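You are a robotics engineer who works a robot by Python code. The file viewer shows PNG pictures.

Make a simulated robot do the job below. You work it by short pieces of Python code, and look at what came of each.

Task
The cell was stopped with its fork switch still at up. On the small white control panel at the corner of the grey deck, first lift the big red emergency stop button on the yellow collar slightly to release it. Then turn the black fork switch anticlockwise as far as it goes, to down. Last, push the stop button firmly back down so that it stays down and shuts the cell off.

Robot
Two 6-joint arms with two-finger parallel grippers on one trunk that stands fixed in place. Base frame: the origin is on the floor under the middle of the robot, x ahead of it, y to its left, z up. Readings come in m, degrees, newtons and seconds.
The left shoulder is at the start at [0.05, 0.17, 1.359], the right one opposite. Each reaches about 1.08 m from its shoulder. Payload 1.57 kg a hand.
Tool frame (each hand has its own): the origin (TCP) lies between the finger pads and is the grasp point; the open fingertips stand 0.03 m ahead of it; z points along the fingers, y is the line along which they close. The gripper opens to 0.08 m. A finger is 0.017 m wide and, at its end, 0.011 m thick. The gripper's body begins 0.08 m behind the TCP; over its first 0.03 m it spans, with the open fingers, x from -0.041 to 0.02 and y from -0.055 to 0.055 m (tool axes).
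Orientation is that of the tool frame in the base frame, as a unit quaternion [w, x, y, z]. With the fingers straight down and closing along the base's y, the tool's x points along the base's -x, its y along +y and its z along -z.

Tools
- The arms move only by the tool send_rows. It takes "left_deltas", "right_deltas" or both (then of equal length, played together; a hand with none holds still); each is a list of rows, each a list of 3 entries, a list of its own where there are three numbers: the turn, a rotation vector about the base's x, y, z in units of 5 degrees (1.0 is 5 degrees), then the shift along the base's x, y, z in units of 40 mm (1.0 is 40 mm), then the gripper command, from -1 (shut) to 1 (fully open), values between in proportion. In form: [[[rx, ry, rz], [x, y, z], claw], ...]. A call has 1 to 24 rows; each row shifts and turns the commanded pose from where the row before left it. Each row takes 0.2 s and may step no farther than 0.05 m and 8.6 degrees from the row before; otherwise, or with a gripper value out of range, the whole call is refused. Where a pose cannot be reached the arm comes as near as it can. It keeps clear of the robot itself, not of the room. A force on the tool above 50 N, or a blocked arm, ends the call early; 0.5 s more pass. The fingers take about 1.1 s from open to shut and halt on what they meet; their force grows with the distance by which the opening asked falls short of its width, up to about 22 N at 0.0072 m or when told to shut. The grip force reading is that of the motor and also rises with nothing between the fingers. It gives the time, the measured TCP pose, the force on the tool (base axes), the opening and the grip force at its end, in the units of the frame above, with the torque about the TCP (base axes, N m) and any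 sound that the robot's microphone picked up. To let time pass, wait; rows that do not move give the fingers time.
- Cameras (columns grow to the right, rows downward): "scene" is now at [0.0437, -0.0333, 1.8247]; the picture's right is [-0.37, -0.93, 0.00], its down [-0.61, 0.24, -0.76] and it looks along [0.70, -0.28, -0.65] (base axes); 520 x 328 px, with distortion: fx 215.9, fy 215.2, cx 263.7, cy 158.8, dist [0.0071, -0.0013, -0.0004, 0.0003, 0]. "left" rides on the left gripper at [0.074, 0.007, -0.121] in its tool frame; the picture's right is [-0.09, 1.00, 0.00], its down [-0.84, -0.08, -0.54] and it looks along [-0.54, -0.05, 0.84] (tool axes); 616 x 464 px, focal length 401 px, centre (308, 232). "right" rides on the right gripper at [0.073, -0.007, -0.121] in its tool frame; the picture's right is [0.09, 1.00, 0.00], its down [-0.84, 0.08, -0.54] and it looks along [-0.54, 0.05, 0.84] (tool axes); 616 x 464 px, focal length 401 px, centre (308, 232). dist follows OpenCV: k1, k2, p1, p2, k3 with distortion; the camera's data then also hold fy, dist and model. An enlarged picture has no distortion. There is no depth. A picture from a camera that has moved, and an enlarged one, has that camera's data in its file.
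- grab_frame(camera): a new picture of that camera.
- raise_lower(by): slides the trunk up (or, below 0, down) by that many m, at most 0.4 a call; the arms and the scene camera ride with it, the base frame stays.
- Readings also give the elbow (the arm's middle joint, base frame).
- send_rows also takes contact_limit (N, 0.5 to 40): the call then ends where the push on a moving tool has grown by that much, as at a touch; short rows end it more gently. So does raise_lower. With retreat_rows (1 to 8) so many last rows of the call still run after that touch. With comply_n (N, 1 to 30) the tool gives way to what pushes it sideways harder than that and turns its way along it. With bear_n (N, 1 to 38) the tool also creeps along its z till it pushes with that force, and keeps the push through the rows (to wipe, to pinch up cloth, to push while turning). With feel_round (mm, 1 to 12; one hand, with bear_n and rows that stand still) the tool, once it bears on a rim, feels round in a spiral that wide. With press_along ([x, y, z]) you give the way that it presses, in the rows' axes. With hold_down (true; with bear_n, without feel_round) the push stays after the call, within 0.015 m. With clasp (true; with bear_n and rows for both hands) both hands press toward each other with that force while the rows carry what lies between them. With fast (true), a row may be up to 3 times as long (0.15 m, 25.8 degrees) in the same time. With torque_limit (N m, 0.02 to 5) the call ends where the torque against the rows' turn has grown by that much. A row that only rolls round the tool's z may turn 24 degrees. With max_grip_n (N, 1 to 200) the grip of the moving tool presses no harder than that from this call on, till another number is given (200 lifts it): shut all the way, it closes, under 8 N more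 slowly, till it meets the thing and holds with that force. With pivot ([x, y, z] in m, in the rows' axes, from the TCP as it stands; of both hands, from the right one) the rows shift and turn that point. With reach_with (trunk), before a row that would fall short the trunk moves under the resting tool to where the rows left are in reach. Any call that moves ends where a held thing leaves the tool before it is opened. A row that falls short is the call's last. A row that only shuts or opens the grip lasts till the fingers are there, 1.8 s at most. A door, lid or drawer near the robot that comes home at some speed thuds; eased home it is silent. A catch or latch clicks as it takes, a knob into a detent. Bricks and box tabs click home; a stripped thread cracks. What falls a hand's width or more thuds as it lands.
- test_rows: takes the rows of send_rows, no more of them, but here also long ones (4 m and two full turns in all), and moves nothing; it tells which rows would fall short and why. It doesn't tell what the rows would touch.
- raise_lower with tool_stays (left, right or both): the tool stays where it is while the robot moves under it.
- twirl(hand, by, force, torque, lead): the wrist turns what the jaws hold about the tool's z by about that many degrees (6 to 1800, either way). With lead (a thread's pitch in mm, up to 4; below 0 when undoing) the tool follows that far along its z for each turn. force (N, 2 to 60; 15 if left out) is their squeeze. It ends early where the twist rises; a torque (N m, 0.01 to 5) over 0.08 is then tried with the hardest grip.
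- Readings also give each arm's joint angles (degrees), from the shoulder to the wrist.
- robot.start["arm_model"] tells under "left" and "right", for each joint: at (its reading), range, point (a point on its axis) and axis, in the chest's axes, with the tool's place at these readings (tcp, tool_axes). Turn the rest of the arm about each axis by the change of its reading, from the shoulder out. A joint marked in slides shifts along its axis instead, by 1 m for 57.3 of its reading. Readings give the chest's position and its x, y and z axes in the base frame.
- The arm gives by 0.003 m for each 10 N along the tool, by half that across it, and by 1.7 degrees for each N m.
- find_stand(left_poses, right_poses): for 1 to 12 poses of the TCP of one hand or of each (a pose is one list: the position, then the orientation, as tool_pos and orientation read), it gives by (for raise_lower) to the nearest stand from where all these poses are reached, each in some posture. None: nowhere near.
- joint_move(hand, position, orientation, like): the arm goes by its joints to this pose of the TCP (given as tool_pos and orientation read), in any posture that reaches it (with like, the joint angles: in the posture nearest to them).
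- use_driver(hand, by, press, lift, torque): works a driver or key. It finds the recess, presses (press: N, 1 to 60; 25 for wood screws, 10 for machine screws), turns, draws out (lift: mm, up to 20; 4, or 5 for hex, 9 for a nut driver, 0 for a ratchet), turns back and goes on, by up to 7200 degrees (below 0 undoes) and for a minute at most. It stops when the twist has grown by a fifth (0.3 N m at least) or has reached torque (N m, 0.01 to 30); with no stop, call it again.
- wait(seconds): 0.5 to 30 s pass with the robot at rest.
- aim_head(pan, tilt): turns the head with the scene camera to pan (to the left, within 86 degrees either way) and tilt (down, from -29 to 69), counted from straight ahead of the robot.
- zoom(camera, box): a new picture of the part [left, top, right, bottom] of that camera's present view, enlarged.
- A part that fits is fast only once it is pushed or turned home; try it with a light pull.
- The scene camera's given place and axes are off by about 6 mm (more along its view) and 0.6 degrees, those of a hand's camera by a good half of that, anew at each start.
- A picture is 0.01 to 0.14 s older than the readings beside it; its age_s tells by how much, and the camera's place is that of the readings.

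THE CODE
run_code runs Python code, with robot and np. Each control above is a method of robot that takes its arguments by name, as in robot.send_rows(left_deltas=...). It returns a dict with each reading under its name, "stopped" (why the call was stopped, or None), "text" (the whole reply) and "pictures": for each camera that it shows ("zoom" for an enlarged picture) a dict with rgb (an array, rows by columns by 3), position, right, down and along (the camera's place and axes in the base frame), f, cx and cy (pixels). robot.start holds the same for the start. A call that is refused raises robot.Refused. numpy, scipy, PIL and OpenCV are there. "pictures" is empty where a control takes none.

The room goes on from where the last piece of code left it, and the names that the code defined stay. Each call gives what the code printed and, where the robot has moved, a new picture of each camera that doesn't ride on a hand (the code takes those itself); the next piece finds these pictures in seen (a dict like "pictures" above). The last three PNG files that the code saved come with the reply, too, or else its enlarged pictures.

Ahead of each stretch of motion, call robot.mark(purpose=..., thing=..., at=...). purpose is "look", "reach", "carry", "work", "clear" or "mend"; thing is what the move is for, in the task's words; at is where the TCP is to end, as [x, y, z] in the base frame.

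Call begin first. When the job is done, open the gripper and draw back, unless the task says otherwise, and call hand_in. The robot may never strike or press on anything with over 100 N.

Request:
begin()

```text
The code runs in /workdir/runs/start0.
time: 0.0
left_tool_pos: [0.7934, 0.1696, 1.1378]
left_orientation: [0.0, 0.0, 1.0, -0.001]
left_ft_force: [0.6, 0.0, 0.0]
left_ft_torque: [-0.02, 0.0, 0.0]
left_grip_width: 0.0799
left_grip_force: 0.1
left_joint angles: [0.0, 0.0, 9.8, 9.8, 0.0, -90.0, 0.0]
left_elbow: [0.6919, 0.1704, 1.3587]
right_tool_pos: [0.5873, -0.21, 1.1385]
right_orientation: [0.0, 0.0, 1.0, 0.0]
right_ft_force: [0.1, 0.4, 0.1]
right_ft_torque: [0.02, -0.02, -0.02]
right_grip_width: 0.0799
right_grip_force: 0.0
right_joint angles: [4.2, 0.0, 4.0, 4.0, 0.0, -90.0, -4.2]
right_elbow: [0.4868, -0.2022, 1.3583]
trunk travel left (down, up): [-0.864, 0.106]
chest position: [0.0023, -0.0003, 1.3585]
chest axes: [[1.0, 0.0, -0.0007], [0.0, 1.0, 0.0001], [0.0007, -0.0001, 1.0]]
head pan, tilt: [-21.9, 40.7]
at 0 s; pictures: scene
```

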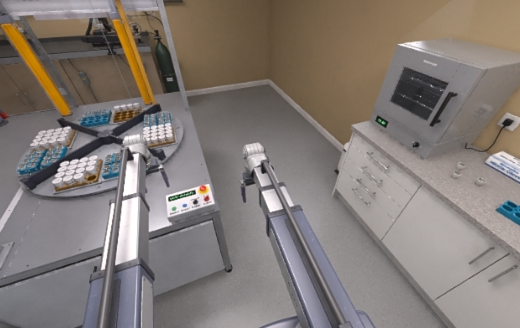

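```python
from PIL import Image
print(robot.start.keys())
print(robot.start['arm_model'])
s=robot.start['pictures']['scene']
print({k:v for k,v in s.items() if k!='rgb'})
z=robot.zoom(camera='scene',box=[150,170,235,225])
print(z['text'])
zp=z['pictures']['zoom']
print({k:v for k,v in zp.items() if k!='rgb'}, zp['rgb'].shape)
Image.fromarray(zp['rgb']).save('z.png')
for c in ['left','right']:
    p=robot.grab_frame(camera=c)['pictures'][c]
    Image.fromarray(p['rgb']).save(c+'.png')
    print({k:v for k,v in p.items() if k!='rgb'})
```

```text
dict_keys(['stopped', 'text', 'time', 'left_tool_pos', 'left_orientation', 'left_ft_force', 'left_ft_torque', 'left_grip_width', 'left_grip_force', 'left_joint angles', 'left_elbow', 'right_tool_pos', 'right_orientation', 'right_ft_force', 'right_ft_torque', 'right_grip_width', 'right_grip_force', 'right_joint angles', 'right_elbow', 'trunk travel left (down, up)', 'chest position', 'chest axes', 'head pan, tilt', 'pictures', 'arm_model'])
{'left': {'at': [-0.01, 0.0, 9.81, 9.81, -0.03, -89.98, 0.04], 'range': [[-107.0, 107.0], [0.0, 0.0], [0.0, 14.0], [0.0, 14.0], [-164.0, 164.0], [-115.0, 115.0], [-172.0, 172.0]], 'point': [[0.0492, 0.1701, -0.1093], [0.0491, 0.1701, 0.0007], [0.5004, 0.17, 0.001], [0.6916, 0.17, 0.0011], [0.6916, 0.17, 0.0011], [0.7916, 0.17, 0.0012], [0.7917, 0.17, -0.0638]], 'axis': [[-0.0007, 0.0001, 1.0], [0.0, 0.0, 0.0], [1.0, -0.0001, 0.0007], [1.0, -0.0001, 0.0007], [-1.0, 0.0001, -0.0007], [-0.0001, -1.0, -0.0004], [-0.001, -0.0004, 1.0]], 'slides': [False, False, True, True, False, False, False], 'tcp': [0.7918, 0.1701, -0.2188], 'tool_axes': [[-1.0, -0.0005, -0.001], [-0.0005, 1.0, 0.0004], [0.001, 0.0004, -1.0]]}, 'right': {'at': [4.23, 0.0, 3.95, 3.96, 0.0, -90.0, -4.23], 'range': [[-107.0, 107.0],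 [0.0, 0.0], [0.0, 14.0], [0.0, 14.0], [-164.0, 164.0], [-115.0, 115.0], [-172.0, 172.0]], 'point': [[0.0492, -0.1699, -0.1093], [0.0491, -0.1699, 0.0007], [0.3972, -0.1957, 0.001], [0.486, -0.2022, 0.001], [0.486, -0.2022, 0.001], [0.5857, -0.2096, 0.0011], [0.5857, -0.2096, -0.0639]], 'axis': [[0.0007, -0.0001, -1.0], [0.0, 0.0, 0.0], [0.9973, -0.0737, 0.0007], [0.9973, -0.0737, 0.0007], [0.9973, -0.0737, 0.0007], [-0.0737, -0.9973, 0.0001], [0.0006, -0.0001, -1.0]], 'slides': [False, False, True, True, False, False, False], 'tcp': [0.5858, -0.2096, -0.2189], 'tool_axes': [[-1.0, 0.0, -0.0006], [0.0, 1.0, -0.0001], [0.0006, -0.0001, -1.0]]}}
{'position': array([ 0.0437, -0.0333,  1.8247]), 'right': array([-3.737e-01, -9.276e-01,  2.000e-04]), 'down': array([-0.6055,  0.2438, -0.7576]), 'along': array([ 0.7027, -0.2832, -0.6527]), 'f': 215.9, 'cx': 263.7, 'cy': 158.8, 'fy': 215.2, 'dist': array([ 0.0071, -0.0013, -0.0004,  0.0003,  0.    ]), 'model': 'radial', 'age_s': 0.048}
5.93 times; it has an f, cx and cy of its own
{'position': array([ 0.0437, -0.0333,  1.8247]), 'right': array([-3.737e-01, -9.276e-01,  2.000e-04]), 'down': array([-0.6055,  0.2438, -0.7576]), 'along': array([ 0.7027, -0.2832, -0.6527]), 'f': 1280.9, 'cx': 681.8, 'cy': -66.5, 'age_s': 0.048} (327, 520, 3)
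{'position': array([0.7199, 0.1769, 1.2604]), 'right': array([9.300e-02, 9.957e-01, 9.000e-04]), 'down': array([ 0.8371, -0.0787,  0.5413]), 'along': array([ 0.5389, -0.0497, -0.8409]), 'f': 400.8, 'cx': 308.0, 'cy': 232.0, 'age_s': 0.033}
{'position': array([ 0.5127, -0.2158,  1.2594]), 'right': array([-9.190e-02,  9.957e-01, -7.000e-04]), 'down': array([0.8375, 0.0777, 0.5409]), 'along': array([ 0.5387,  0.0491, -0.8411]), 'f': 400.8, 'cx': 308.0, 'cy': 232.0, 'age_s': 0.039}
at 0 s; pictures: z.png, left.png, right.png
```

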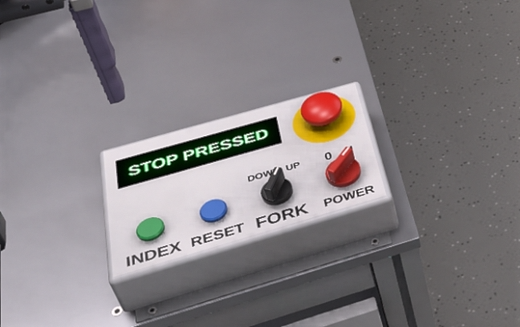

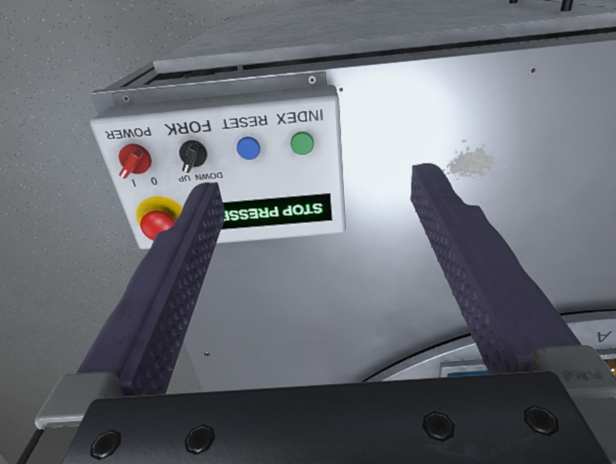

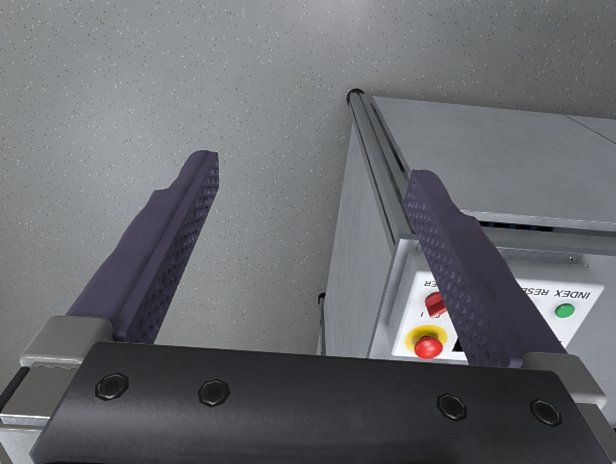

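```python
def Z(cam,box,name):
    p=robot.zoom(camera=cam,box=box)['pictures']['zoom']
    Image.fromarray(p['rgb']).save(name)
    print(name,p['rgb'].shape,{k:v for k,v in p.items() if k!='rgb'})
    return p
zs=Z('scene',[162,178,222,216],'zs.png')
zl=Z('left',[90,125,250,255],'zl.png')
zr=Z('right',[385,240,595,380],'zr.png')
```

```text
zs.png (327, 520, 3) {'position': array([ 0.0437, -0.0333,  1.8247]), 'right': array([-3.737e-01, -9.276e-01,  2.000e-04]), 'down': array([-0.6055,  0.2438, -0.7576]), 'along': array([ 0.7027, -0.2832, -0.6527]), 'f': 1853.9, 'cx': 875.2, 'cy': -165.2, 'age_s': 0.048}
zl.png (464, 616, 3) {'position': array([0.7199, 0.1769, 1.2604]), 'right': array([9.300e-02, 9.957e-01, 9.000e-04]), 'down': array([ 0.8371, -0.0787,  0.5413]), 'along': array([ 0.5389, -0.0497, -0.8409]), 'f': 1430.7, 'cx': 800.6, 'cy': 381.9, 'age_s': 0.033}
zr.png (464, 616, 3) {'position': array([ 0.5127, -0.2158,  1.2594]), 'right': array([-9.190e-02,  9.957e-01, -7.000e-04]), 'down': array([0.8375, 0.0777, 0.5409]), 'along': array([ 0.5387,  0.0491, -0.8411]), 'f': 1175.8, 'cx': -225.9, 'cy': 3.2, 'age_s': 0.039}
at 0 s; pictures: zs.png, zl.png, zr.png
```

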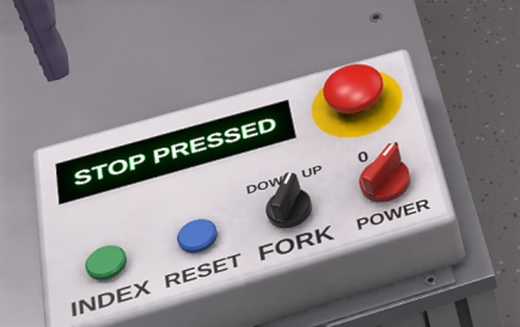

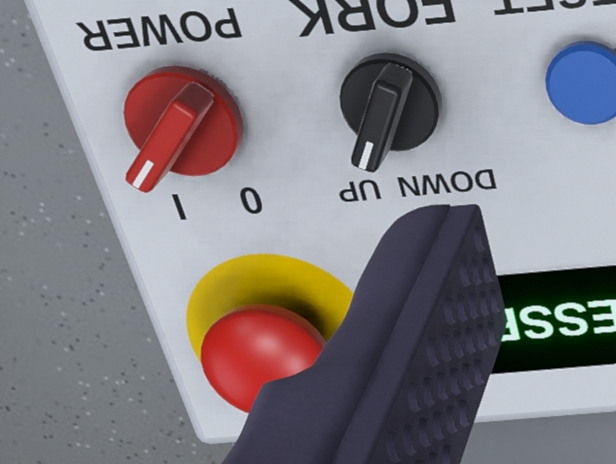

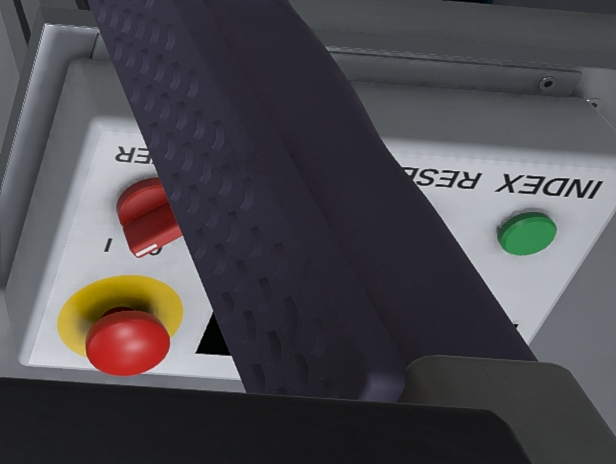

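```python
def ray(p,uv):
    d=p['along']+p['right']*(uv[0]-p['cx'])/p['f']+p['down']*(uv[1]-p['cy'])/p.get('fy',p['f'])
    return np.array(p['position']),d/np.linalg.norm(d)
def tri(*obs):
    A=np.zeros((3,3));b=np.zeros(3);R=[ray(p,uv) for p,uv in obs]
    for o,d in R:
        M=np.eye(3)-np.outer(d,d);A+=M;b+=M@o
    x=np.linalg.solve(A,b)
    return x.round(4),[round(float(np.linalg.norm(np.cross(x-o,d))),4) for o,d in R]
def proj(p,x):
    v=np.array(x)-p['position'];z=v@p['along']
    return np.array([p['cx']+p['f']*(v@p['right'])/z,p['cy']+p.get('fy',p['f'])*(v@p['down'])/z])
def onz(p,uv,z):
    o,d=ray(p,uv);return o+d*(z-o[2])/d[2]
L0=robot.grab_frame(camera='left')['pictures']['left']
R0=robot.grab_frame(camera='right')['pictures']['right']
zl2=Z('left',[215,60,375,240],'zl2.png')
print('estop',tri((zs,(353,88)),(zl,(266,360)),(zr,(128,342))))
print('estop LR',tri((zl,(266,360)),(zr,(128,342))))
print('collar',tri((zs,(357,104)),(zl,(276,323)),(zr,(120,316))))
print('power mark',tri((zs,(388,150)),(zl,(145,175)),(zr,(146,250))))
print('power mark LR',tri((zl,(145,175)),(zr,(146,250))))
print('fork mark',tri((zs,(288,178)),(zl,(366,155))))
print('green',tri((zs,(105,261)),(L0,(302,143)),(zr,(528,234))))
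print('green LR',tri((L0,(302,143)),(zr,(528,234))))
print('blue',tri((zs,(197,234)),(zl,(589,84))))
print('screw',tri((L0,(312,80)),(zr,(547,84))))
```

```text
zl2.png (464, 616, 3) {'position': array([0.7199, 0.1769, 1.2604]), 'right': array([9.300e-02, 9.957e-01, 9.000e-04]), 'down': array([ 0.8371, -0.0787,  0.5413]), 'along': array([ 0.5389, -0.0497, -0.8409]), 'f': 1033.3, 'cx': 341.5, 'cy': 443.4, 'age_s': 0.033}
estop (array([ 0.9385, -0.013 ,  0.8814]), [0.0095, 0.0023, 0.0086])
estop LR (array([ 0.9366, -0.0096,  0.8783]), [0.0041, 0.0041])
collar (array([ 0.9349, -0.0133,  0.8678]), [0.0099, 0.0028, 0.0076])
power mark (array([ 0.87  , -0.0248,  0.8899]), [0.0088, 0.0026, 0.008])
power mark LR (array([ 0.8686, -0.0215,  0.8867]), [0.0039, 0.0039])
fork mark (array([0.876 , 0.0359, 0.8876]), [0.0053, 0.0053])
green (array([0.8601, 0.1538, 0.8747]), [0.0094, 0.0043, 0.0082])
green LR (array([0.8606, 0.1591, 0.8667]), [0.0035, 0.0035])
blue (array([0.8666, 0.0981, 0.872 ]), [0.0061, 0.0061])
screw (array([0.8114, 0.1741, 0.8159]), [0.0033, 0.0033])
at 0 s; pictures: zl2.png
```

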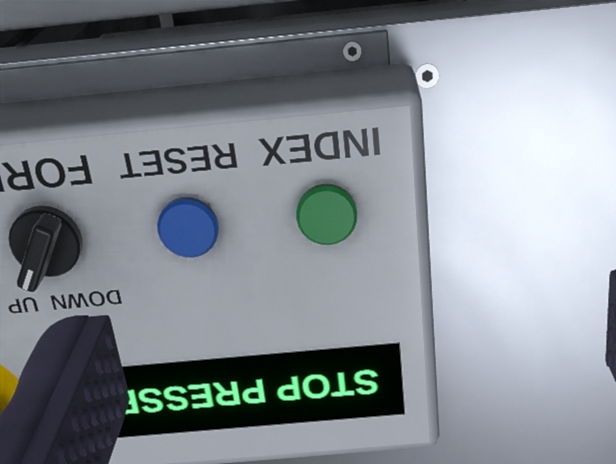

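```python
from scipy.spatial.transform import Rotation as Rot
def q2R(q): return Rot.from_quat([q[1],q[2],q[3],q[0]])
def R2q(R):
    q=R.as_quat();return [float(q[3]),float(q[0]),float(q[1]),float(q[2])]
Rdown=q2R([0,0,1,0])
def ori(yaw,lean=0,az=-11.5):
    a=np.radians(az);ax=np.array([np.sin(a),-np.cos(a),0])
    return Rot.from_rotvec(ax*np.radians(lean))*Rot.from_euler('z',yaw,degrees=True)*Rdown
print(ori(-11.5,5).as_matrix().round(3))
def rows_to(p0,R0_,p1,R1,n,g):
    dp=(np.array(p1)-np.array(p0))/n/0.04
    rv=np.degrees((R1*R0_.inv()).as_rotvec())/n/5
    return [[rv.tolist(),dp.tolist(),g] for _ in range(n)]
st=robot.start
p0=st['left_tool_pos'];Rc=q2R(st['left_orientation'])
print(robot.test_rows(left_deltas=rows_to(p0,Rc,[0.925,-0.008,0.98],ori(-11.5,5),10,1))['text'])
print(robot.test_rows(left_deltas=rows_to(p0,Rc,[0.937,-0.011,1.138],ori(-11.5,5),10,1))['text'])
print(robot.test_rows(left_deltas=rows_to(p0,Rc,[0.937,-0.011,1.138],ori(-11.5,0),10,1))['text'])
for lean in [0,3,5,7,10]:
    print(lean,robot.find_stand(left_poses=[[0.937,-0.011,0.90]+R2q(ori(-11.5,lean)),[0.865,0.04,0.90]+R2q(ori(0,0))])['text'])
```

```text
[[-0.976  0.199  0.085]
 [ 0.199  0.98  -0.017]
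 [-0.087 -0.    -0.996]]
left hand would fall short: row 1, 2, 3, 4, 5, 6, 7, 8, 9, 10 (row 1: the arm can't take that pose from this posture; short by 0.026 m and 1.0 degrees; no clear posture reaches the last pose from here; with reach_with the robot looks for a place from which the rows are in reach)
left hand would fall short: row 10 (row 10: joint 2, 3 at its end (1 is at the shoulder); short by 0.019 m and 1.0 degrees; no clear posture reaches the last pose from here; with reach_with the robot looks for a place from which the rows are in reach)
left hand would fall short: row 9, 10 (row 9: joint 2, 3 at its end (1 is at the shoulder); short by 0.019 m and 1.0 degrees; no clear posture reaches the last pose from here; with reach_with the robot looks for a place from which the rows are in reach)
0 by: None
3 by: None
5 by: None
7 by: None
10 by: None
at 0 s; pictures: scene
```

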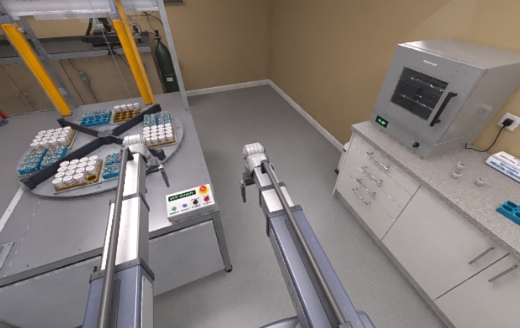

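```python
print('fork',robot.find_stand(left_poses=[[0.865,0.04,0.90]+R2q(ori(0,0))])['text'])
for lean in [0,3,5,7,10,12,15,20,25]:
    print(lean,robot.find_stand(left_poses=[[0.937,-0.011,0.90]+R2q(ori(-11.5,lean))])['text'],robot.find_stand(right_poses=[[0.937,-0.011,0.90]+R2q(ori(10.2,lean,10.2))])['text'])
for lean in [5,6,7,8,10,12,15]:
    zz=1.1378+0.22*(1-np.cos(np.radians(lean)))
    print(lean,robot.test_rows(left_deltas=rows_to(p0,Rc,[0.937,-0.011,zz],ori(-11.5,lean),10,1))['text'])
for dz in [-0.005,-0.01,-0.02,-0.03,-0.05,0.01,0.03]:
    print(dz,robot.test_rows(left_deltas=rows_to(p0,Rc,np.array(p0)+[0,0,dz],Rc,5,1))['text'])
```

```text
fork by: None
0 by: None by: None
3 by: None by: None
5 by: None by: None
7 by: None by: None
10 by: None by: None
12 by: None by: None
15 by: None by: None
20 by: None by: None
25 by: None by: None
5 left hand would fall short: row 10 (row 10: joint 2, 3 at its end (1 is at the shoulder); short by 0.018 m and 1.0 degrees; no clear posture reaches the last pose from here; with reach_with the robot looks for a place from which the rows are in reach)
6 left hand would fall short: row 10 (row 10: joint 2, 3 at its end (1 is at the shoulder); short by 0.012 m and 1.0 degrees; no clear posture reaches the last pose from here; with reach_with the robot looks for a place from which the rows are in reach)
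7 left hand would fall short: row 10 (row 10: joint 2, 3 at its end (1 is at the shoulder); short by 0.007 m and 0.0 degrees; no clear posture reaches the last pose from here; with reach_with the robot looks for a place from which the rows are in reach)
8 every row is in reach
10 every row is in reach
12 every row is in reach
15 every row is in reach
-0.005 left hand would fall short: row 3 (row 3: the arm can't take that pose from this posture; short by 0.003 m and 0.0 degrees; no clear posture reaches the last pose from here; with reach_with the robot looks for a place from which the rows are in reach)
-0.01 left hand would fall short: row 2, 4 (row 2: the arm can't take that pose from this posture; short by 0.004 m and 0.0 degrees; no clear posture reaches the last pose from here; with reach_with the robot looks for a place from which the rows are in reach)
-0.02 left hand would fall short: row 1, 2, 3, 4, 5 (row 1: the arm can't take that pose from this posture; short by 0.004 m and 0.0 degrees; no clear posture reaches the last pose from here; with reach_with the robot looks for a place from which the rows are in reach)
-0.03 left hand would fall short: row 1, 2, 3, 4, 5 (row 1: the arm can't take that pose from this posture; short by 0.006 m and 0.0 degrees; no clear posture reaches the last pose from here; with reach_with the robot looks for a place from which the rows are in reach)
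-0.05 left hand would fall short: row 1, 2, 3, 4, 5 (row 1: the arm can't take that pose from this posture; short by 0.01 m and 0.0 degrees; the last pose is in reach with the trunk moved by -0.05 m; with reach_with the robot looks for a place from which the rows are in reach)
0.01 left hand would fall short: row 2, 4 (row 2: the arm can't take that pose from this posture; short by 0.004 m and 0.0 degrees; no clear posture reaches the last pose from here; with reach_with the robot looks for a place from which the rows are in reach)
0.03 left hand would fall short: row 1, 2, 3, 4, 5 (row 1: the arm can't take that pose from this posture; short by 0.006 m and 0.0 degrees; no clear posture reaches the last pose from here; it does with the tool turned by [-30.0, 0.0, 0.0] degrees about the base axes; with reach_with the robot looks for a place from which the rows are in reach)
at 0 s; pictures: scene
```

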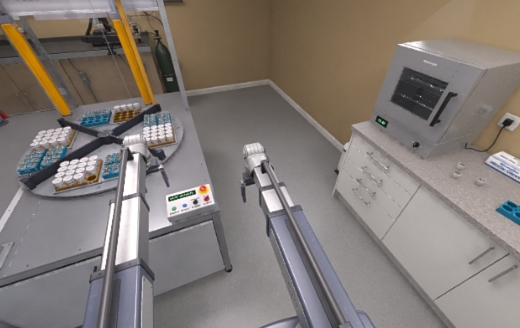

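```python
def ease(n):
    t=np.arange(n+1)/n
    return t*t*(3-2*t)
def path(st,xy,R1,n,g,g0=None):
    # level path of the left hand; z follows from the wrist's fixed height
    p0=np.array(st['left_tool_pos']);Ra=q2R(st['left_orientation'])
    wz=p0[2]-0.22*Ra.as_matrix()[2,2]
    rv=(R1*Ra.inv()).as_rotvec();s=ease(n);rows=[];pp=p0
    for i in range(1,n+1):
        Ri=Rot.from_rotvec(rv*s[i])*Ra
        p=np.array([*(p0[:2]+(np.array(xy)-p0[:2])*s[i]),wz+0.22*Ri.as_matrix()[2,2]])
        rows.append([(np.degrees(rv*(s[i]-s[i-1]))/5).tolist(),((p-pp)/0.04).tolist(),float(g)]);pp=p
    return rows
def show(r):
    print({k:r[k] for k in ['stopped','time','left_tool_pos','left_orientation','left_ft_force','left_ft_torque','left_grip_width','left_grip_force','left_joint angles'] if k in r})
    for l in r['text'].split('\n'):
        if not l.startswith(('left_','right_','time','chest axes','head','trunk')): print('  |',l)
rows=path(robot.start,[0.934,-0.010],ori(-11.5,8.5),10,0.7)
t=robot.test_rows(left_deltas=rows)['text'];print(t)
if 'every row' in t:
    robot.mark(purpose='reach',thing='big red emergency stop button',at=[0.934,-0.010,0.90])
    r=robot.send_rows(left_deltas=rows);show(r)
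    L1=robot.grab_frame(camera='left')['pictures']['left'];Image.fromarray(L1['rgb']).save('L1.png');r1=r
```

```text
every row is in reach
{'stopped': None, 'time': 2.8, 'left_tool_pos': [0.9325, -0.0103, 1.1396], 'left_orientation': [0.074, 0.097, 0.993, -0.005], 'left_ft_force': [1.2, -1.2, 0.3], 'left_ft_torque': [0.0, -0.01, 0.01], 'left_grip_width': 0.0681, 'left_grip_force': 0.0, 'left_joint angles': [-11.6, 0.0, 13.4, 13.4, -0.2, -81.5, 0.4]}
  | left joints allow a turn about the tool's z of: [170.0, -170.0]
  | chest position: [0.0025, -0.0006, 1.3585]
at 3 s; pictures: scene, L1.png
```

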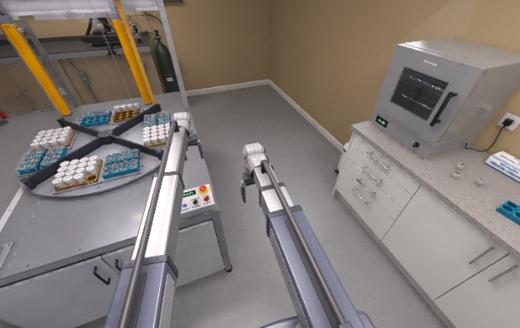

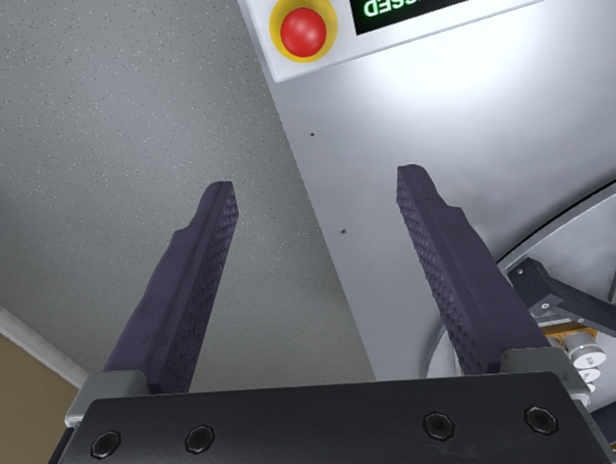

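```python
zl3=Z('left',[245,0,385,105],'zl3.png')
print(tri((zl,(266,360)),(L1,(303.5,32))))
print('collar',tri((zl,(276,323)),(L1,(304,30))))
print('screw',tri((L0,(207,353)),(L1,(343,231))))
print('corner',tri((zl,(201,441)),(L1,(277,82))))
```

```text
zl3.png (464, 616, 3) {'position': array([0.8454, 0.0141, 1.2489]), 'right': array([0.2836, 0.9588, 0.0152]), 'down': array([ 0.719 , -0.223 ,  0.6582]), 'along': array([ 0.6345, -0.1758, -0.7527]), 'f': 1763.7, 'cx': 277.2, 'cy': 1020.8, 'age_s': 0.046}
(array([ 0.9386, -0.0111,  0.8813]), [0.0007, 0.0007])
collar (array([ 0.9404, -0.0133,  0.859 ]), [0.0021, 0.0021])
screw (array([ 1.2296, -0.0389,  0.8098]), [0.0008, 0.0008])
corner (array([ 0.9769, -0.0495,  0.8663]), [0.0002, 0.0002])
at 3 s; pictures: zl3.png
```

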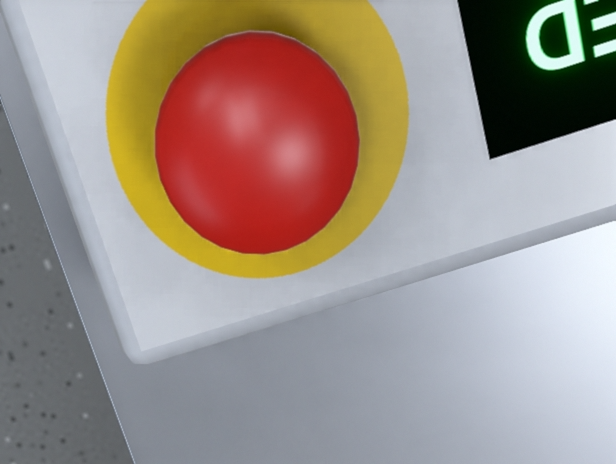

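```python
r=robot.raise_lower(by=-0.19);show(r);r2=r
L2=robot.grab_frame(camera='left')['pictures']['left'];Image.fromarray(L2['rgb']).save('L2.png')
R2=robot.grab_frame(camera='right')['pictures']['right'];Image.fromarray(R2['rgb']).save('R2.png')
zl4=Z('left',[200,30,440,210],'zl4.png')
```

```text
{'stopped': None, 'time': 5.4, 'left_tool_pos': [0.9327, -0.0089, 0.9501], 'left_orientation': [0.074, 0.097, 0.993, -0.005], 'left_ft_force': [0.9, 0.2, 0.2], 'left_ft_torque': [-0.01, 0.02, 0.0], 'left_grip_width': 0.0681, 'left_grip_force': 0.0, 'left_joint angles': [-11.5, 0.0, 13.4, 13.4, -0.2, -81.5, 0.3]}
  | chest position: [0.0008, -0.0, 1.1684]
zl4.png (464, 616, 3) {'position': array([0.8448, 0.0153, 1.0588]), 'right': array([0.2832, 0.9589, 0.0175]), 'down': array([ 0.7169, -0.2238,  0.6602]), 'along': array([ 0.637 , -0.1745, -0.7509]), 'f': 1028.8, 'cx': 277.2, 'cy': 519.5, 'age_s': 0.04}
at 5 s; pictures: scene, L2.png, R2.png, zl4.png
```

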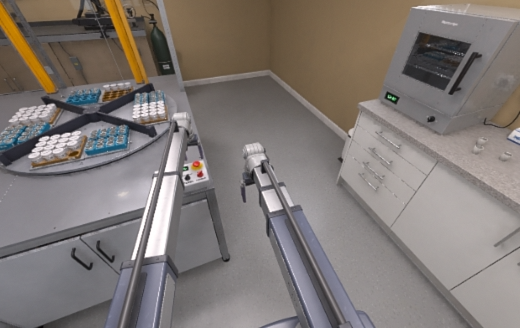

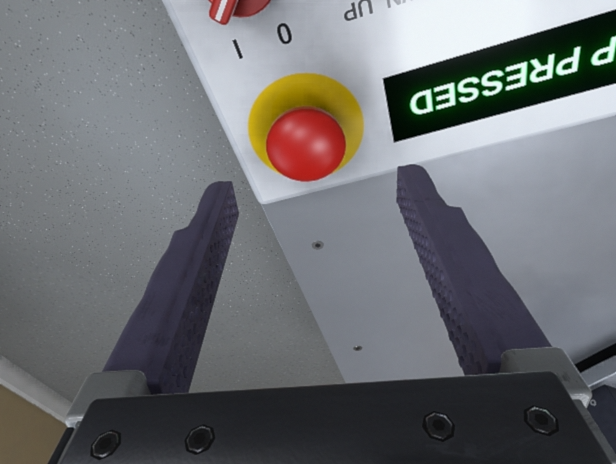

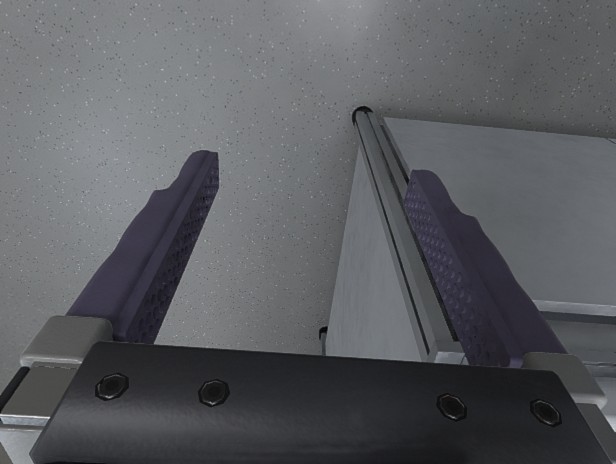

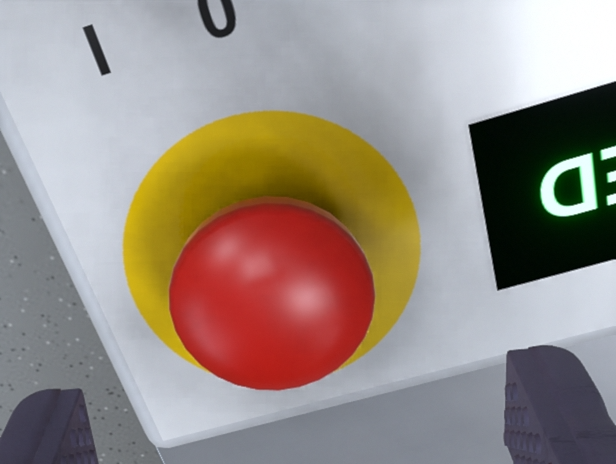

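```python
import cv2
from scipy.optimize import least_squares
print('disp corner',tri((zl3,(490,158)),(zl4,(498,289))), tri((zl3,(490,158)),(zl4,(498,289)),(zr,(195,353))))
print('I end',tri((zl,(182,219)),(zl4,(106,74))),tri((zl,(177,195)),(zl4,(87,26))))
print('0',tri((zl,(251,200)),(L2,(284.5,33.5))))
print('corner',tri((zl,(201,441)),(zl3,(141,351)),(zl4,(162,438))))
print('screw',tri((L0,(207,353)),(L1,(343,231)),(L2,(358,348))))
print('screw2',tri((L1,(312,134)),(L2,(318,245))))
def cont(p,kind,seed):
    hsv=cv2.cvtColor(p['rgb'],cv2.COLOR_RGB2HSV).astype(int)
    if kind=='red': m=((hsv[...,0]<8)|(hsv[...,0]>170))&(hsv[...,1]>70)
    else: m=((hsv[...,0]>15)&(hsv[...,0]<35))&(hsv[...,1]>110)
    cs,_=cv2.findContours(m.astype(np.uint8),cv2.RETR_EXTERNAL,cv2.CHAIN_APPROX_NONE)
    c=max(cs,key=lambda c:cv2.pointPolygonTest(c,seed,True))
    return c[:,0,:].astype(float)
def fitc(p,c,z):
    P=np.array([onz(p,uv,z) for uv in c])[:,:2]
    best=None;rng=np.random.default_rng(0)
    for _ in range(300):
        S=P[rng.choice(len(P),3,replace=False)]
        try: s=np.linalg.solve(np.c_[2*S,np.ones(3)],(S**2).sum(1))
        except: continue
        rr=np.sqrt(s[2]+s[0]**2+s[1]**2);inl=abs(np.linalg.norm(P-s[:2],axis=1)-rr)<0.0005
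        if best is None or inl.sum()>best.sum():best=inl
    S=P[best];s=np.linalg.lstsq(np.c_[2*S,np.ones(len(S))],(S**2).sum(1),rcond=None)[0]
    return s[:2].round(4),round(float(np.sqrt(s[2]+s[0]**2+s[1]**2)),4)
for z in [0.875,0.88,0.885]:
    print('red',z,[fitc(p,cont(p,'red',sd),z) for p,sd in [(zl,(240,350)),(zl3,(230,170)),(zl4,(240,330))]])
for z in [0.858,0.862,0.866]:
    print('yel',z,[fitc(p,cont(p,'yel',sd),z) for p,sd in [(zl,(240,270)),(zl3,(385,110)),(zl4,(270,130))]])
def tool(r,v): return np.array(r['left_tool_pos'])+q2R(r['left_orientation']).apply(v)
for v in [[0,-0.034,0.03],[0,0.034,0.03],[0.005,-0.034,0.03],[0.005,0.034,0.03],[0.0085,-0.034,0.03],[0.0085,0.034,0.03],[-0.0085,-0.034,0.03],[-0.0085,0.034,0.03]]:
    print(v,proj(zl4,tool(r2,v)).round(0),proj(L2,tool(r2,v)).round(1))
zf=Z('left',[180,140,460,300],'zf.png')
zs2=Z('scene',[160,140,230,192],'zs2.png')
```

```text
disp corner (array([0.9564, 0.0317, 0.8729]), [0.0005, 0.0005]) (array([0.9601, 0.0339, 0.8604]), [0.002, 0.0033, 0.0043])
I end (array([ 0.8964, -0.0288,  0.866 ]), [0.0003, 0.0003]) (array([ 0.8888, -0.0291,  0.8639]), [0.0002, 0.0002])
0 (array([ 0.8922, -0.0062,  0.8655]), [0.0002, 0.0002])
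corner (array([ 0.9743, -0.0476,  0.8692]), [0.0008, 0.0009, 0.0007])
screw (array([ 1.2228, -0.0367,  0.8176]), [0.0015, 0.0018, 0.0014])
screw2 (array([ 1.0613, -0.037 ,  0.822 ]), [0.0011, 0.0011])
red 0.875 [(array([ 0.9452, -0.0133]), 0.0212), (array([ 0.9406, -0.0124]), 0.0199), (array([ 0.9447, -0.012 ]), 0.0207)]
red 0.88 [(array([ 0.9423, -0.0109]), 0.0209), (array([ 0.9393, -0.012 ]), 0.0197), (array([ 0.942 , -0.0113]), 0.0201)]
red 0.885 [(array([ 0.9393, -0.0084]), 0.0207), (array([ 0.938 , -0.0116]), 0.0194), (array([ 0.9393, -0.0105]), 0.0195)]
yel 0.858 [(array([ 0.9443, -0.0144]), 0.0305), (array([ 0.9406, -0.0122]), 0.0306), (array([ 0.9443, -0.0117]), 0.0313)]
yel 0.862 [(array([ 0.9421, -0.0125]), 0.0302), (array([ 0.9396, -0.012 ]), 0.0303), (array([ 0.9423, -0.0112]), 0.0307)]
yel 0.866 [(array([ 0.9398, -0.0106]), 0.0299), (array([ 0.9386, -0.0117]), 0.03), (array([ 0.9403, -0.0106]), 0.0301)]
[0, -0.034, 0.03] [ 70. 416.] [227.2 191.7]
[0, 0.034, 0.03] [487. 381.] [389.6 178. ]
[0.005, -0.034, 0.03] [ 63. 389.] [224.7 181. ]
[0.005, 0.034, 0.03] [487. 352.] [389.8 166.8]
[0.0085, -0.034, 0.03] [ 59. 369.] [223.  173.2]
[0.0085, 0.034, 0.03] [488. 331.] [390.  158.7]
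[-0.0085, -0.034, 0.03] [ 80. 461.] [231.1 209.2]
[-0.0085, 0.034, 0.03] [486. 428.] [389.3 196.2]
zf.png (464, 616, 3) {'position': array([0.8448, 0.0153, 1.0588]), 'right': array([0.2832, 0.9589, 0.0175]), 'down': array([ 0.7169, -0.2238,  0.6602]), 'along': array([ 0.637 , -0.1745, -0.7509]), 'f': 881.9, 'cx': 281.6, 'cy': 258.4, 'age_s': 0.04}
zs2.png (327, 520, 3) {'position': array([ 0.0436, -0.0337,  1.6348]), 'right': array([-0.3737, -0.9276,  0.    ]), 'down': array([-0.6055,  0.2439, -0.7575]), 'along': array([ 0.7027, -0.2831, -0.6528]), 'f': 1357.0, 'cx': 691.4, 'cy': 118.2, 'age_s': 0.022}
at 5 s; pictures: zf.png, zs2.png
```

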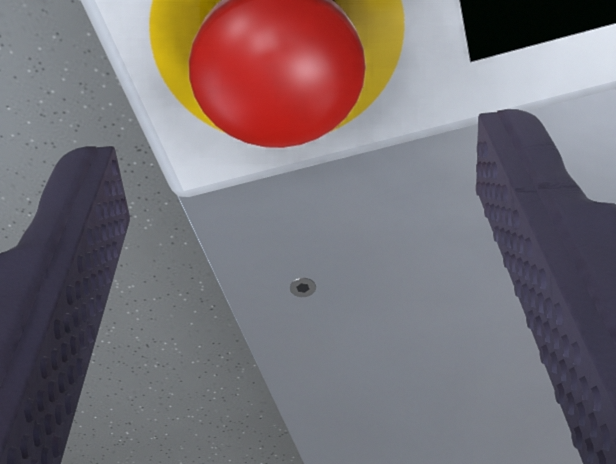

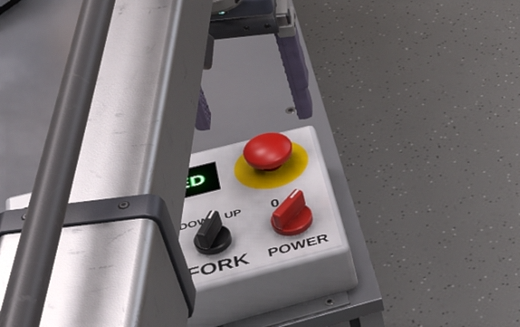

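```python
# observations: name -> list of (camera, picture, uv)
cz=lambda p,kind,sd,z: proj(p,[*fitc(p,cont(p,kind,sd),z)[0],z])
obs={
'red':[('l',zl,cz(zl,'red',(240,350),.882)),('l',zl3,cz(zl3,'red',(230,170),.882)),('l',zl4,cz(zl4,'red',(240,330),.882)),('r',zr,(128,341)),('s',zs,(353,89)),('s',zs2,(268,151))],
'yel':[('l',zl,cz(zl,'yel',(240,270),.866)),('l',zl3,cz(zl3,'yel',(385,110),.866)),('l',zl4,cz(zl4,'yel',(270,130),.866)),('r',zr,cz(zr,'yel',(80,300),.866)),('s',zs,cz(zs,'yel',(350,128),.866)),('s',zs2,cz(zs2,'yel',(265,183),.866))],
'disp':[('l',zl3,(490,158)),('l',zl4,(498,289)),('r',zr,(195,353)),('s',zs,(289,100)),('s',zs2,(214.5,161.5))],
'disp2':[('l',zl4,(469,125)),('s',zs,(296,138)),('s',zs2,(220,189))],
'disp3':[('l',zl2,(404,413)),('s',zs,(56,163))],
'disp4':[('l',zl2,(399,343)),('s',zs,(59,204)),('r',zr,(518,324))],
'I1':[('l',zl,(182,219)),('l',zl4,(106,74)),('r',zr,(107,252))],
'I2':[('l',zl,(177,195)),('l',zl4,(87,26)),('r',zr,(110,238))],
'0':[('l',zl,(251,200)),('l',L2,(284.5,33.5)),('s',zs,(363,157)),('s',zs2,(275,202.5))],
'scr':[('l',L0,(207,353)),('l',L1,(343,231)),('l',L2,(358,348))],
'scr2':[('l',L1,(312,134)),('l',zf,(303,287)),('s',zs,(376,17)),('s',zs2,(290.5,110))],
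'green':[('l',zl2,(326.5,217)),('r',zr,(529,235)),('s',zs,(105,260))],
'blue':[('l',zl2,(187,229)),('s',zs,(197,233))],
'scr3':[('l',zl2,(351,51)),('r',zr,(547,84))],
'pmark':[('l',zl,(145,175)),('r',zr,(146,250)),('s',zs,(388,150)),('s',zs2,(295,195))],
'fmark':[('l',zl,(366,155)),('s',zs,(288,178)),('s',zs2,(211,215))],
}
names=list(obs)
def cal(p,e):
    M=np.array([p['right'],p['down'],p['along']]).T
    M2=M@Rot.from_rotvec(e[3:]).as_matrix()
    q=dict(p);q.update(position=np.array(p['position'])+M@e[:3],right=M2[:,0],down=M2[:,1],along=M2[:,2]);return q
def toolR(r,v): return np.array(r['right_tool_pos'])+q2R(r['right_orientation']).apply(v)
def BA():
    names=list(obs)
    X0=np.array([tri(*[(p,uv) for c,p,uv in obs[n]])[0] for n in names])
    def res(x):
        E={'l':x[:6],'r':x[6:12],'s':x[12:18]};x0,z0,w0=x[18:21];X=x[21:].reshape(-1,3);o=[]
        for c,(a,b) in {'l':(.002,.3),'r':(.002,.3),'s':(.005,.5)}.items():
            o+=list(E[c][:3]/a)+list(np.degrees(E[c][3:])/b)
        o+=[(x0-0.005)/0.002,(z0-0.03)/0.002,w0/0.001]
        def e(c,p,uv,P,sig):
            oo,d=ray(cal(p,E[c]),uv);return list(np.cross(P-oo,d)/sig)
        for n,P in zip(names,X):
            for c,p,uv in obs[n]: o+=e(c,p,uv,P,0.0008)
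        o+=e('l',zl4,(80,389),tool(r2,[x0,-0.034-w0,z0]),0.0004)+e('l',zl4,(507,350),tool(r2,[x0,0.034+w0,z0]),0.0004)
        o+=e('r',R0,(217.5,152),toolR(robot.start,[x0,-0.04-w0,z0]),0.0006)+e('r',R0,(412,170),toolR(robot.start,[x0,0.04+w0,z0]),0.0006)
        o+=e('s',zs2,(305,117),tool(r2,[x0,-0.038-w0,z0]),0.0015)+e('s',zs2,(203,129),tool(r2,[x0,0.038+w0,z0]),0.0015)
        return np.array(o)
    s=least_squares(res,np.r_[np.zeros(18),0.005,0.03,0,X0.ravel()],loss='soft_l1',x_scale=0.001)
    print('rms',np.sqrt(np.mean(s.fun**2)))
    for i,c in enumerate('lrs'):print(c,(s.x[6*i:6*i+3]*1000).round(1),np.degrees(s.x[6*i+3:6*i+6]).round(2))
    print(s.x[18:21].round(4))
    for n,P in zip(names,s.x[21:].reshape(-1,3)):print(n,P.round(4))
    return s.x
xb=BA();El,Er,Es=xb[:6],xb[6:12],xb[12:18]
```

```text
rms 0.44491261621944056
l [-3.2 -2.2 -0.7] [-0.29  0.    0.45]
r [-3.3  3.9 -0.4] [-0.26 -0.11  0.03]
s [-3.5  2.3 -7.6] [-0.18  0.02 -0.22]
[0.0064 0.0307 0.0003]
red [ 0.9384 -0.0131  0.8812]
yel [ 0.9375 -0.0129  0.8674]
disp [0.9577 0.03   0.8674]
disp2 [0.9224 0.0303 0.8672]
disp3 [0.9586 0.1797 0.8673]
disp4 [0.9233 0.18   0.8671]
I1 [ 0.8937 -0.0304  0.8676]
I2 [ 0.8862 -0.0304  0.866 ]
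0 [ 0.8899 -0.0083  0.8669]
scr [ 1.2212 -0.0404  0.8191]
scr2 [ 1.0623 -0.0401  0.8189]
green [0.8627 0.1554 0.8715]
blue [0.8623 0.0999 0.872 ]
scr3 [0.8132 0.1704 0.8205]
pmark [ 0.8691 -0.0248  0.8898]
fmark [0.8694 0.0388 0.8901]
at 5 s; pictures: none, as the robot has not moved
```

```python
robot.mark(purpose='reach',thing='big red emergency stop button',at=[0.935,-0.0124,0.902])
rows=path(r2,[0.9355,-0.0124],q2R(r2['left_orientation']),2,0.45)
print(robot.test_rows(left_deltas=rows)['text'])
r=robot.send_rows(left_deltas=rows);show(r)
r=robot.raise_lower(by=0.902-r['left_tool_pos'][2],contact_limit=5);show(r);r3=r
L3=robot.grab_frame(camera='left')['pictures']['left'];Image.fromarray(L3['rgb']).save('L3.png')
zs3=Z('scene',[160,130,230,182],'zs3.png')
```

```text
every row is in reach
{'stopped': None, 'time': 6.4, 'left_tool_pos': [0.9352, -0.0138, 0.9491], 'left_orientation': [0.073, 0.102, 0.992, -0.005], 'left_ft_force': [0.4, 0.7, -0.1], 'left_ft_torque': [-0.01, -0.05, 0.0], 'left_grip_width': 0.0579, 'left_grip_force': 0.1, 'left_joint angles': [-11.7, 0.0, 13.5, 13.5, -0.2, -81.6, 0.0]}
  | left joints allow a turn about the tool's z of: [170.0, -170.0]
  | chest position: [0.001, -0.0001, 1.1685]
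{'stopped': None, 'time': 9.8, 'left_tool_pos': [0.9359, -0.0125, 0.9029], 'left_orientation': [0.073, 0.102, 0.992, -0.005], 'left_ft_force': [0.1, 0.6, 0.3], 'left_ft_torque': [-0.01, 0.02, 0.02], 'left_grip_width': 0.0579, 'left_grip_force': 0.1, 'left_joint angles': [-11.7, 0.0, 13.5, 13.5, -0.2, -81.5, 0.0]}
  | chest position: [0.0005, 0.0, 1.1226]
zs3.png (327, 520, 3) {'position': array([ 0.0438, -0.0337,  1.5879]), 'right': array([-0.3737, -0.9276,  0.    ]), 'down': array([-0.6056,  0.244 , -0.7574]), 'along': array([ 0.7026, -0.2831, -0.6529]), 'f': 1357.0, 'cx': 691.4, 'cy': 181.2, 'age_s': 0.02}
at 10 s; pictures: scene, L3.png, zs3.png
```

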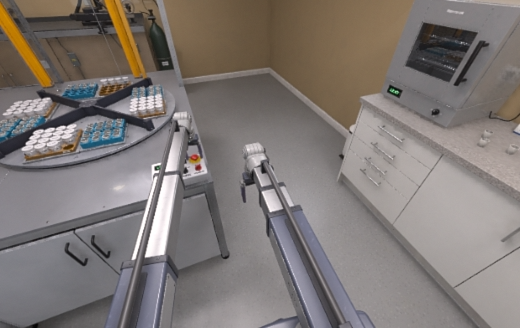

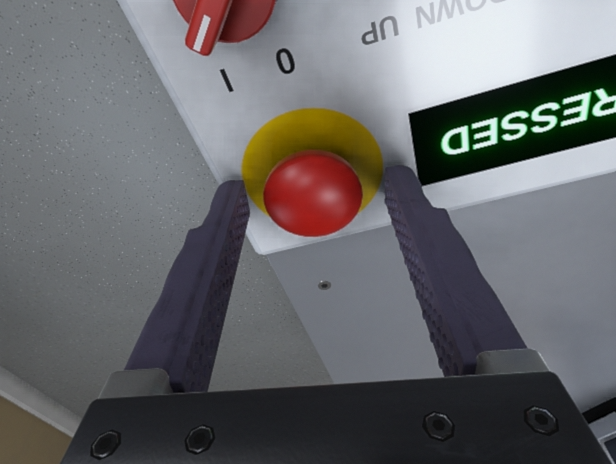

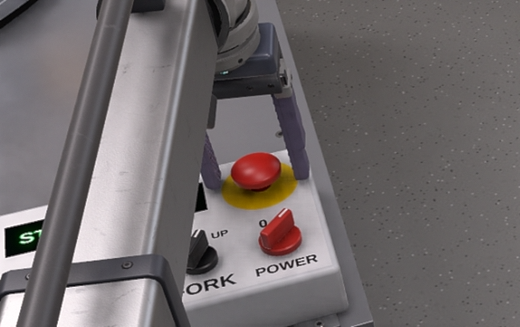

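```python
r=robot.send_rows(left_deltas=[[[0,0,0],[0,0,0],-1]]);show(r);r4=r
zl5=Z('left',[200,90,440,270],'zl5.png')
zs4=Z('scene',[145,135,225,185],'zs4.png')
```

```text
{'stopped': None, 'time': 10.8, 'left_tool_pos': [0.9356, -0.013, 0.9021], 'left_orientation': [0.072, 0.101, 0.992, -0.006], 'left_ft_force': [0.6, -0.7, 0.0], 'left_ft_torque': [0.03, -0.02, -0.2], 'left_grip_width': 0.0386, 'left_grip_force': 22.6, 'left_joint angles': [-11.7, 0.0, 13.5, 13.5, -0.1, -81.7, 0.1]}
  | left joints allow a turn about the tool's z of: [170.0, -170.0]
  | chest position: [0.0005, -0.0001, 1.1227]
zl5.png (464, 616, 3) {'position': array([0.8478, 0.012 , 1.0122]), 'right': array([0.2889, 0.9572, 0.0162]), 'down': array([ 0.7191, -0.2282,  0.6563]), 'along': array([ 0.6319, -0.1779, -0.7543]), 'f': 1028.8, 'cx': 277.2, 'cy': 365.5, 'age_s': 0.037}
zs4.png (327, 520, 3) {'position': array([ 0.0438, -0.0338,  1.588 ]), 'right': array([-0.3737, -0.9275,  0.    ]), 'down': array([-0.6056,  0.244 , -0.7574]), 'along': array([ 0.7025, -0.283 , -0.6529]), 'f': 1407.4, 'cx': 772.3, 'cy': 155.7, 'age_s': 0.019}
at 11 s; pictures: scene, zl5.png, zs4.png
```

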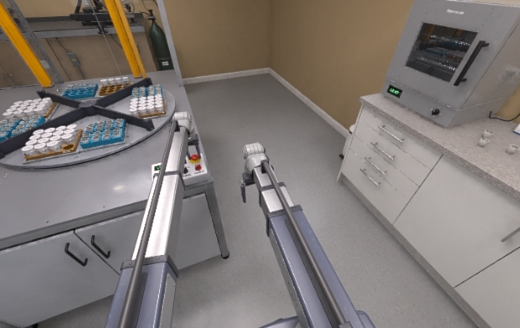

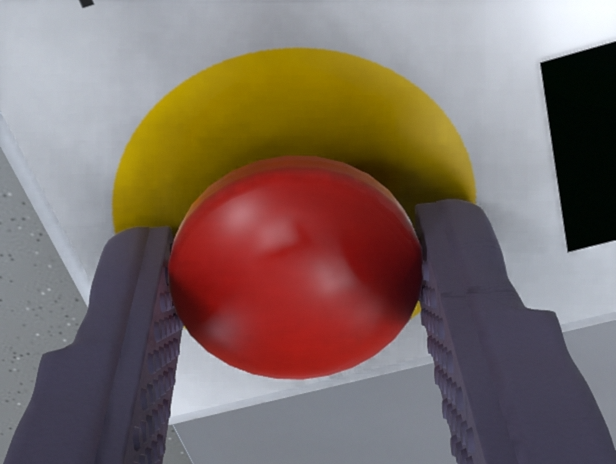

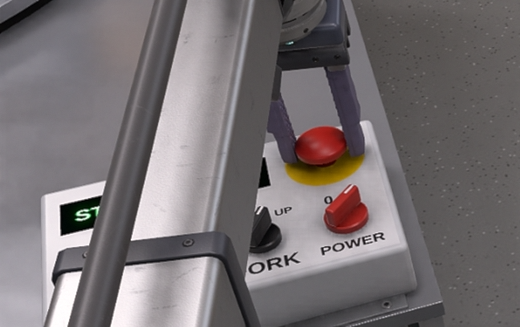

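```python
robot.mark(purpose='work',thing='big red emergency stop button',at=[0.9356,-0.013,0.912])
r=robot.raise_lower(by=0.010,contact_limit=22);show(r);r5=r
L5=robot.grab_frame(camera='left')['pictures']['left'];Image.fromarray(L5['rgb']).save('L5.png')
zl6=Z('left',[200,90,440,270],'zl6.png')
zs5=Z('scene',[145,135,225,185],'zs5.png')
```

```text
{'stopped': 'the force on the tool changed by as much as was asked; the commanded pose is now the measured one', 'time': 12.1, 'left_tool_pos': [0.9346, -0.0134, 0.9086], 'left_orientation': [0.07, 0.099, 0.993, -0.006], 'left_ft_force': [-0.4, -1.3, 0.5], 'left_ft_torque': [-0.05, 0.03, 0.0], 'left_grip_width': 0.0386, 'left_grip_force': 22.1, 'left_joint angles': [-11.7, 0.0, 13.5, 13.5, -0.1, -82.0, 0.2]}
  | chest position: [0.0017, -0.0002, 1.1276]
  | heard: click
  | stopped: the force on the tool changed by as much as was asked; the commanded pose is now the measured one
zl6.png (464, 616, 3) {'position': array([0.8487, 0.012 , 1.0198]), 'right': array([0.2878, 0.9576, 0.0138]), 'down': array([ 0.7217, -0.2263,  0.6542]), 'along': array([ 0.6296, -0.1783, -0.7562]), 'f': 1028.8, 'cx': 277.2, 'cy': 365.5, 'age_s': 0.032}
zs5.png (327, 520, 3) {'position': array([ 0.0437, -0.0338,  1.5943]), 'right': array([-3.736e-01, -9.276e-01, -1.000e-04]), 'down': array([-0.6056,  0.244 , -0.7575]), 'along': array([ 0.7026, -0.2829, -0.6529]), 'f': 1407.4, 'cx': 772.3, 'cy': 155.7, 'age_s': 0.047}
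at 12 s; pictures: scene, L5.png, zl6.png, zs5.png
```

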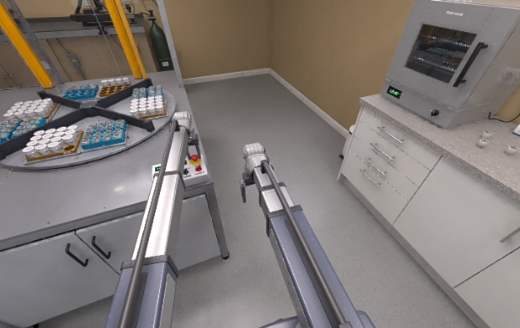

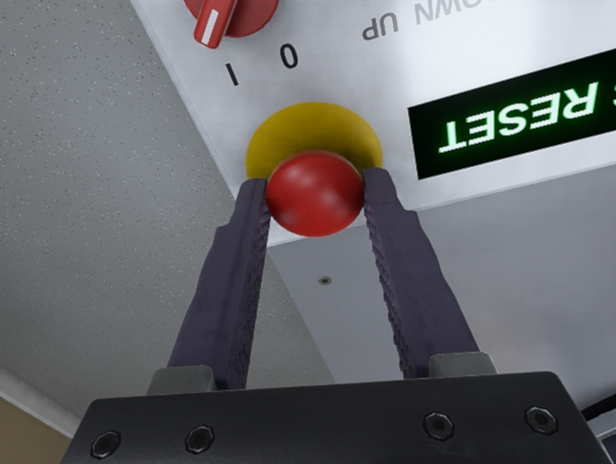

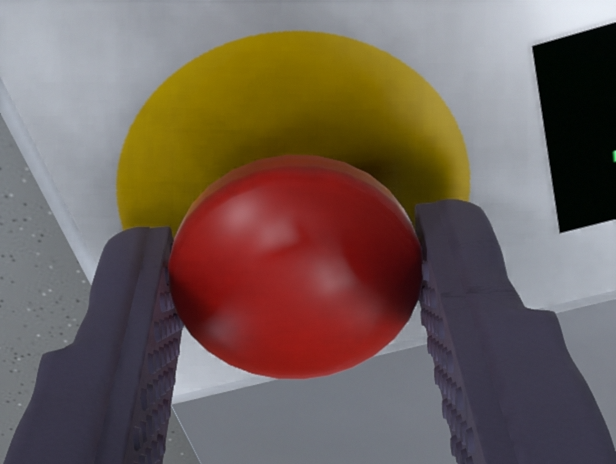

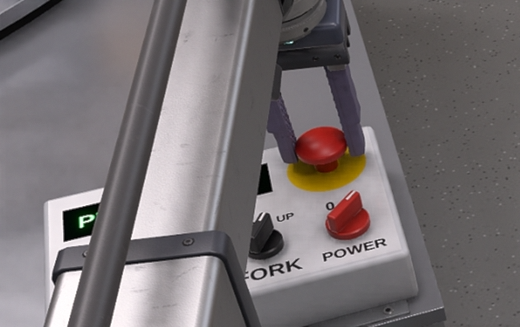

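```python
def rect(p,z,xr,yr,s=0.0002):
    xs=np.arange(xr[1],xr[0],-s);ys=np.arange(yr[1],yr[0],-s)
    Y,X=np.meshgrid(ys,xs);V=np.stack([X,Y,np.full_like(X,z)],-1)-p['position']
    d=V@p['along'];u=p['cx']+p['f']*(V@p['right'])/d;v=p['cy']+p.get('fy',p['f'])*(V@p['down'])/d
    return cv2.remap(p['rgb'],u.astype(np.float32),v.astype(np.float32),cv2.INTER_CUBIC)
def grid(im,xr,yr,s):
    im=(255*(im/255.)**0.6).astype(np.uint8).copy()
    for x in np.arange(np.ceil(xr[0]*100),xr[1]*100)/100:
        for y in np.arange(np.ceil(yr[0]*100),yr[1]*100)/100:
            cv2.circle(im,(int(round((yr[1]-y)/s)),int(round((xr[1]-x)/s))),2,(255,0,0),-1)
    return im
xr,yr=(0.835,0.895),(0.015,0.075)
ims=[grid(rect(cal(zl,El),z,xr,yr,0.000125),xr,yr,0.000125) for z in (0.872,0.890)]
Image.fromarray(np.hstack(ims)).save('rect.png')
ims=[grid(rect(cal(zs,Es),z,xr,yr,0.000125),xr,yr,0.000125) for z in (0.872,0.890)]
Image.fromarray(np.hstack(ims)).save('rect2.png')
```

```text
at 12 s; pictures: rect.png, rect2.png
```

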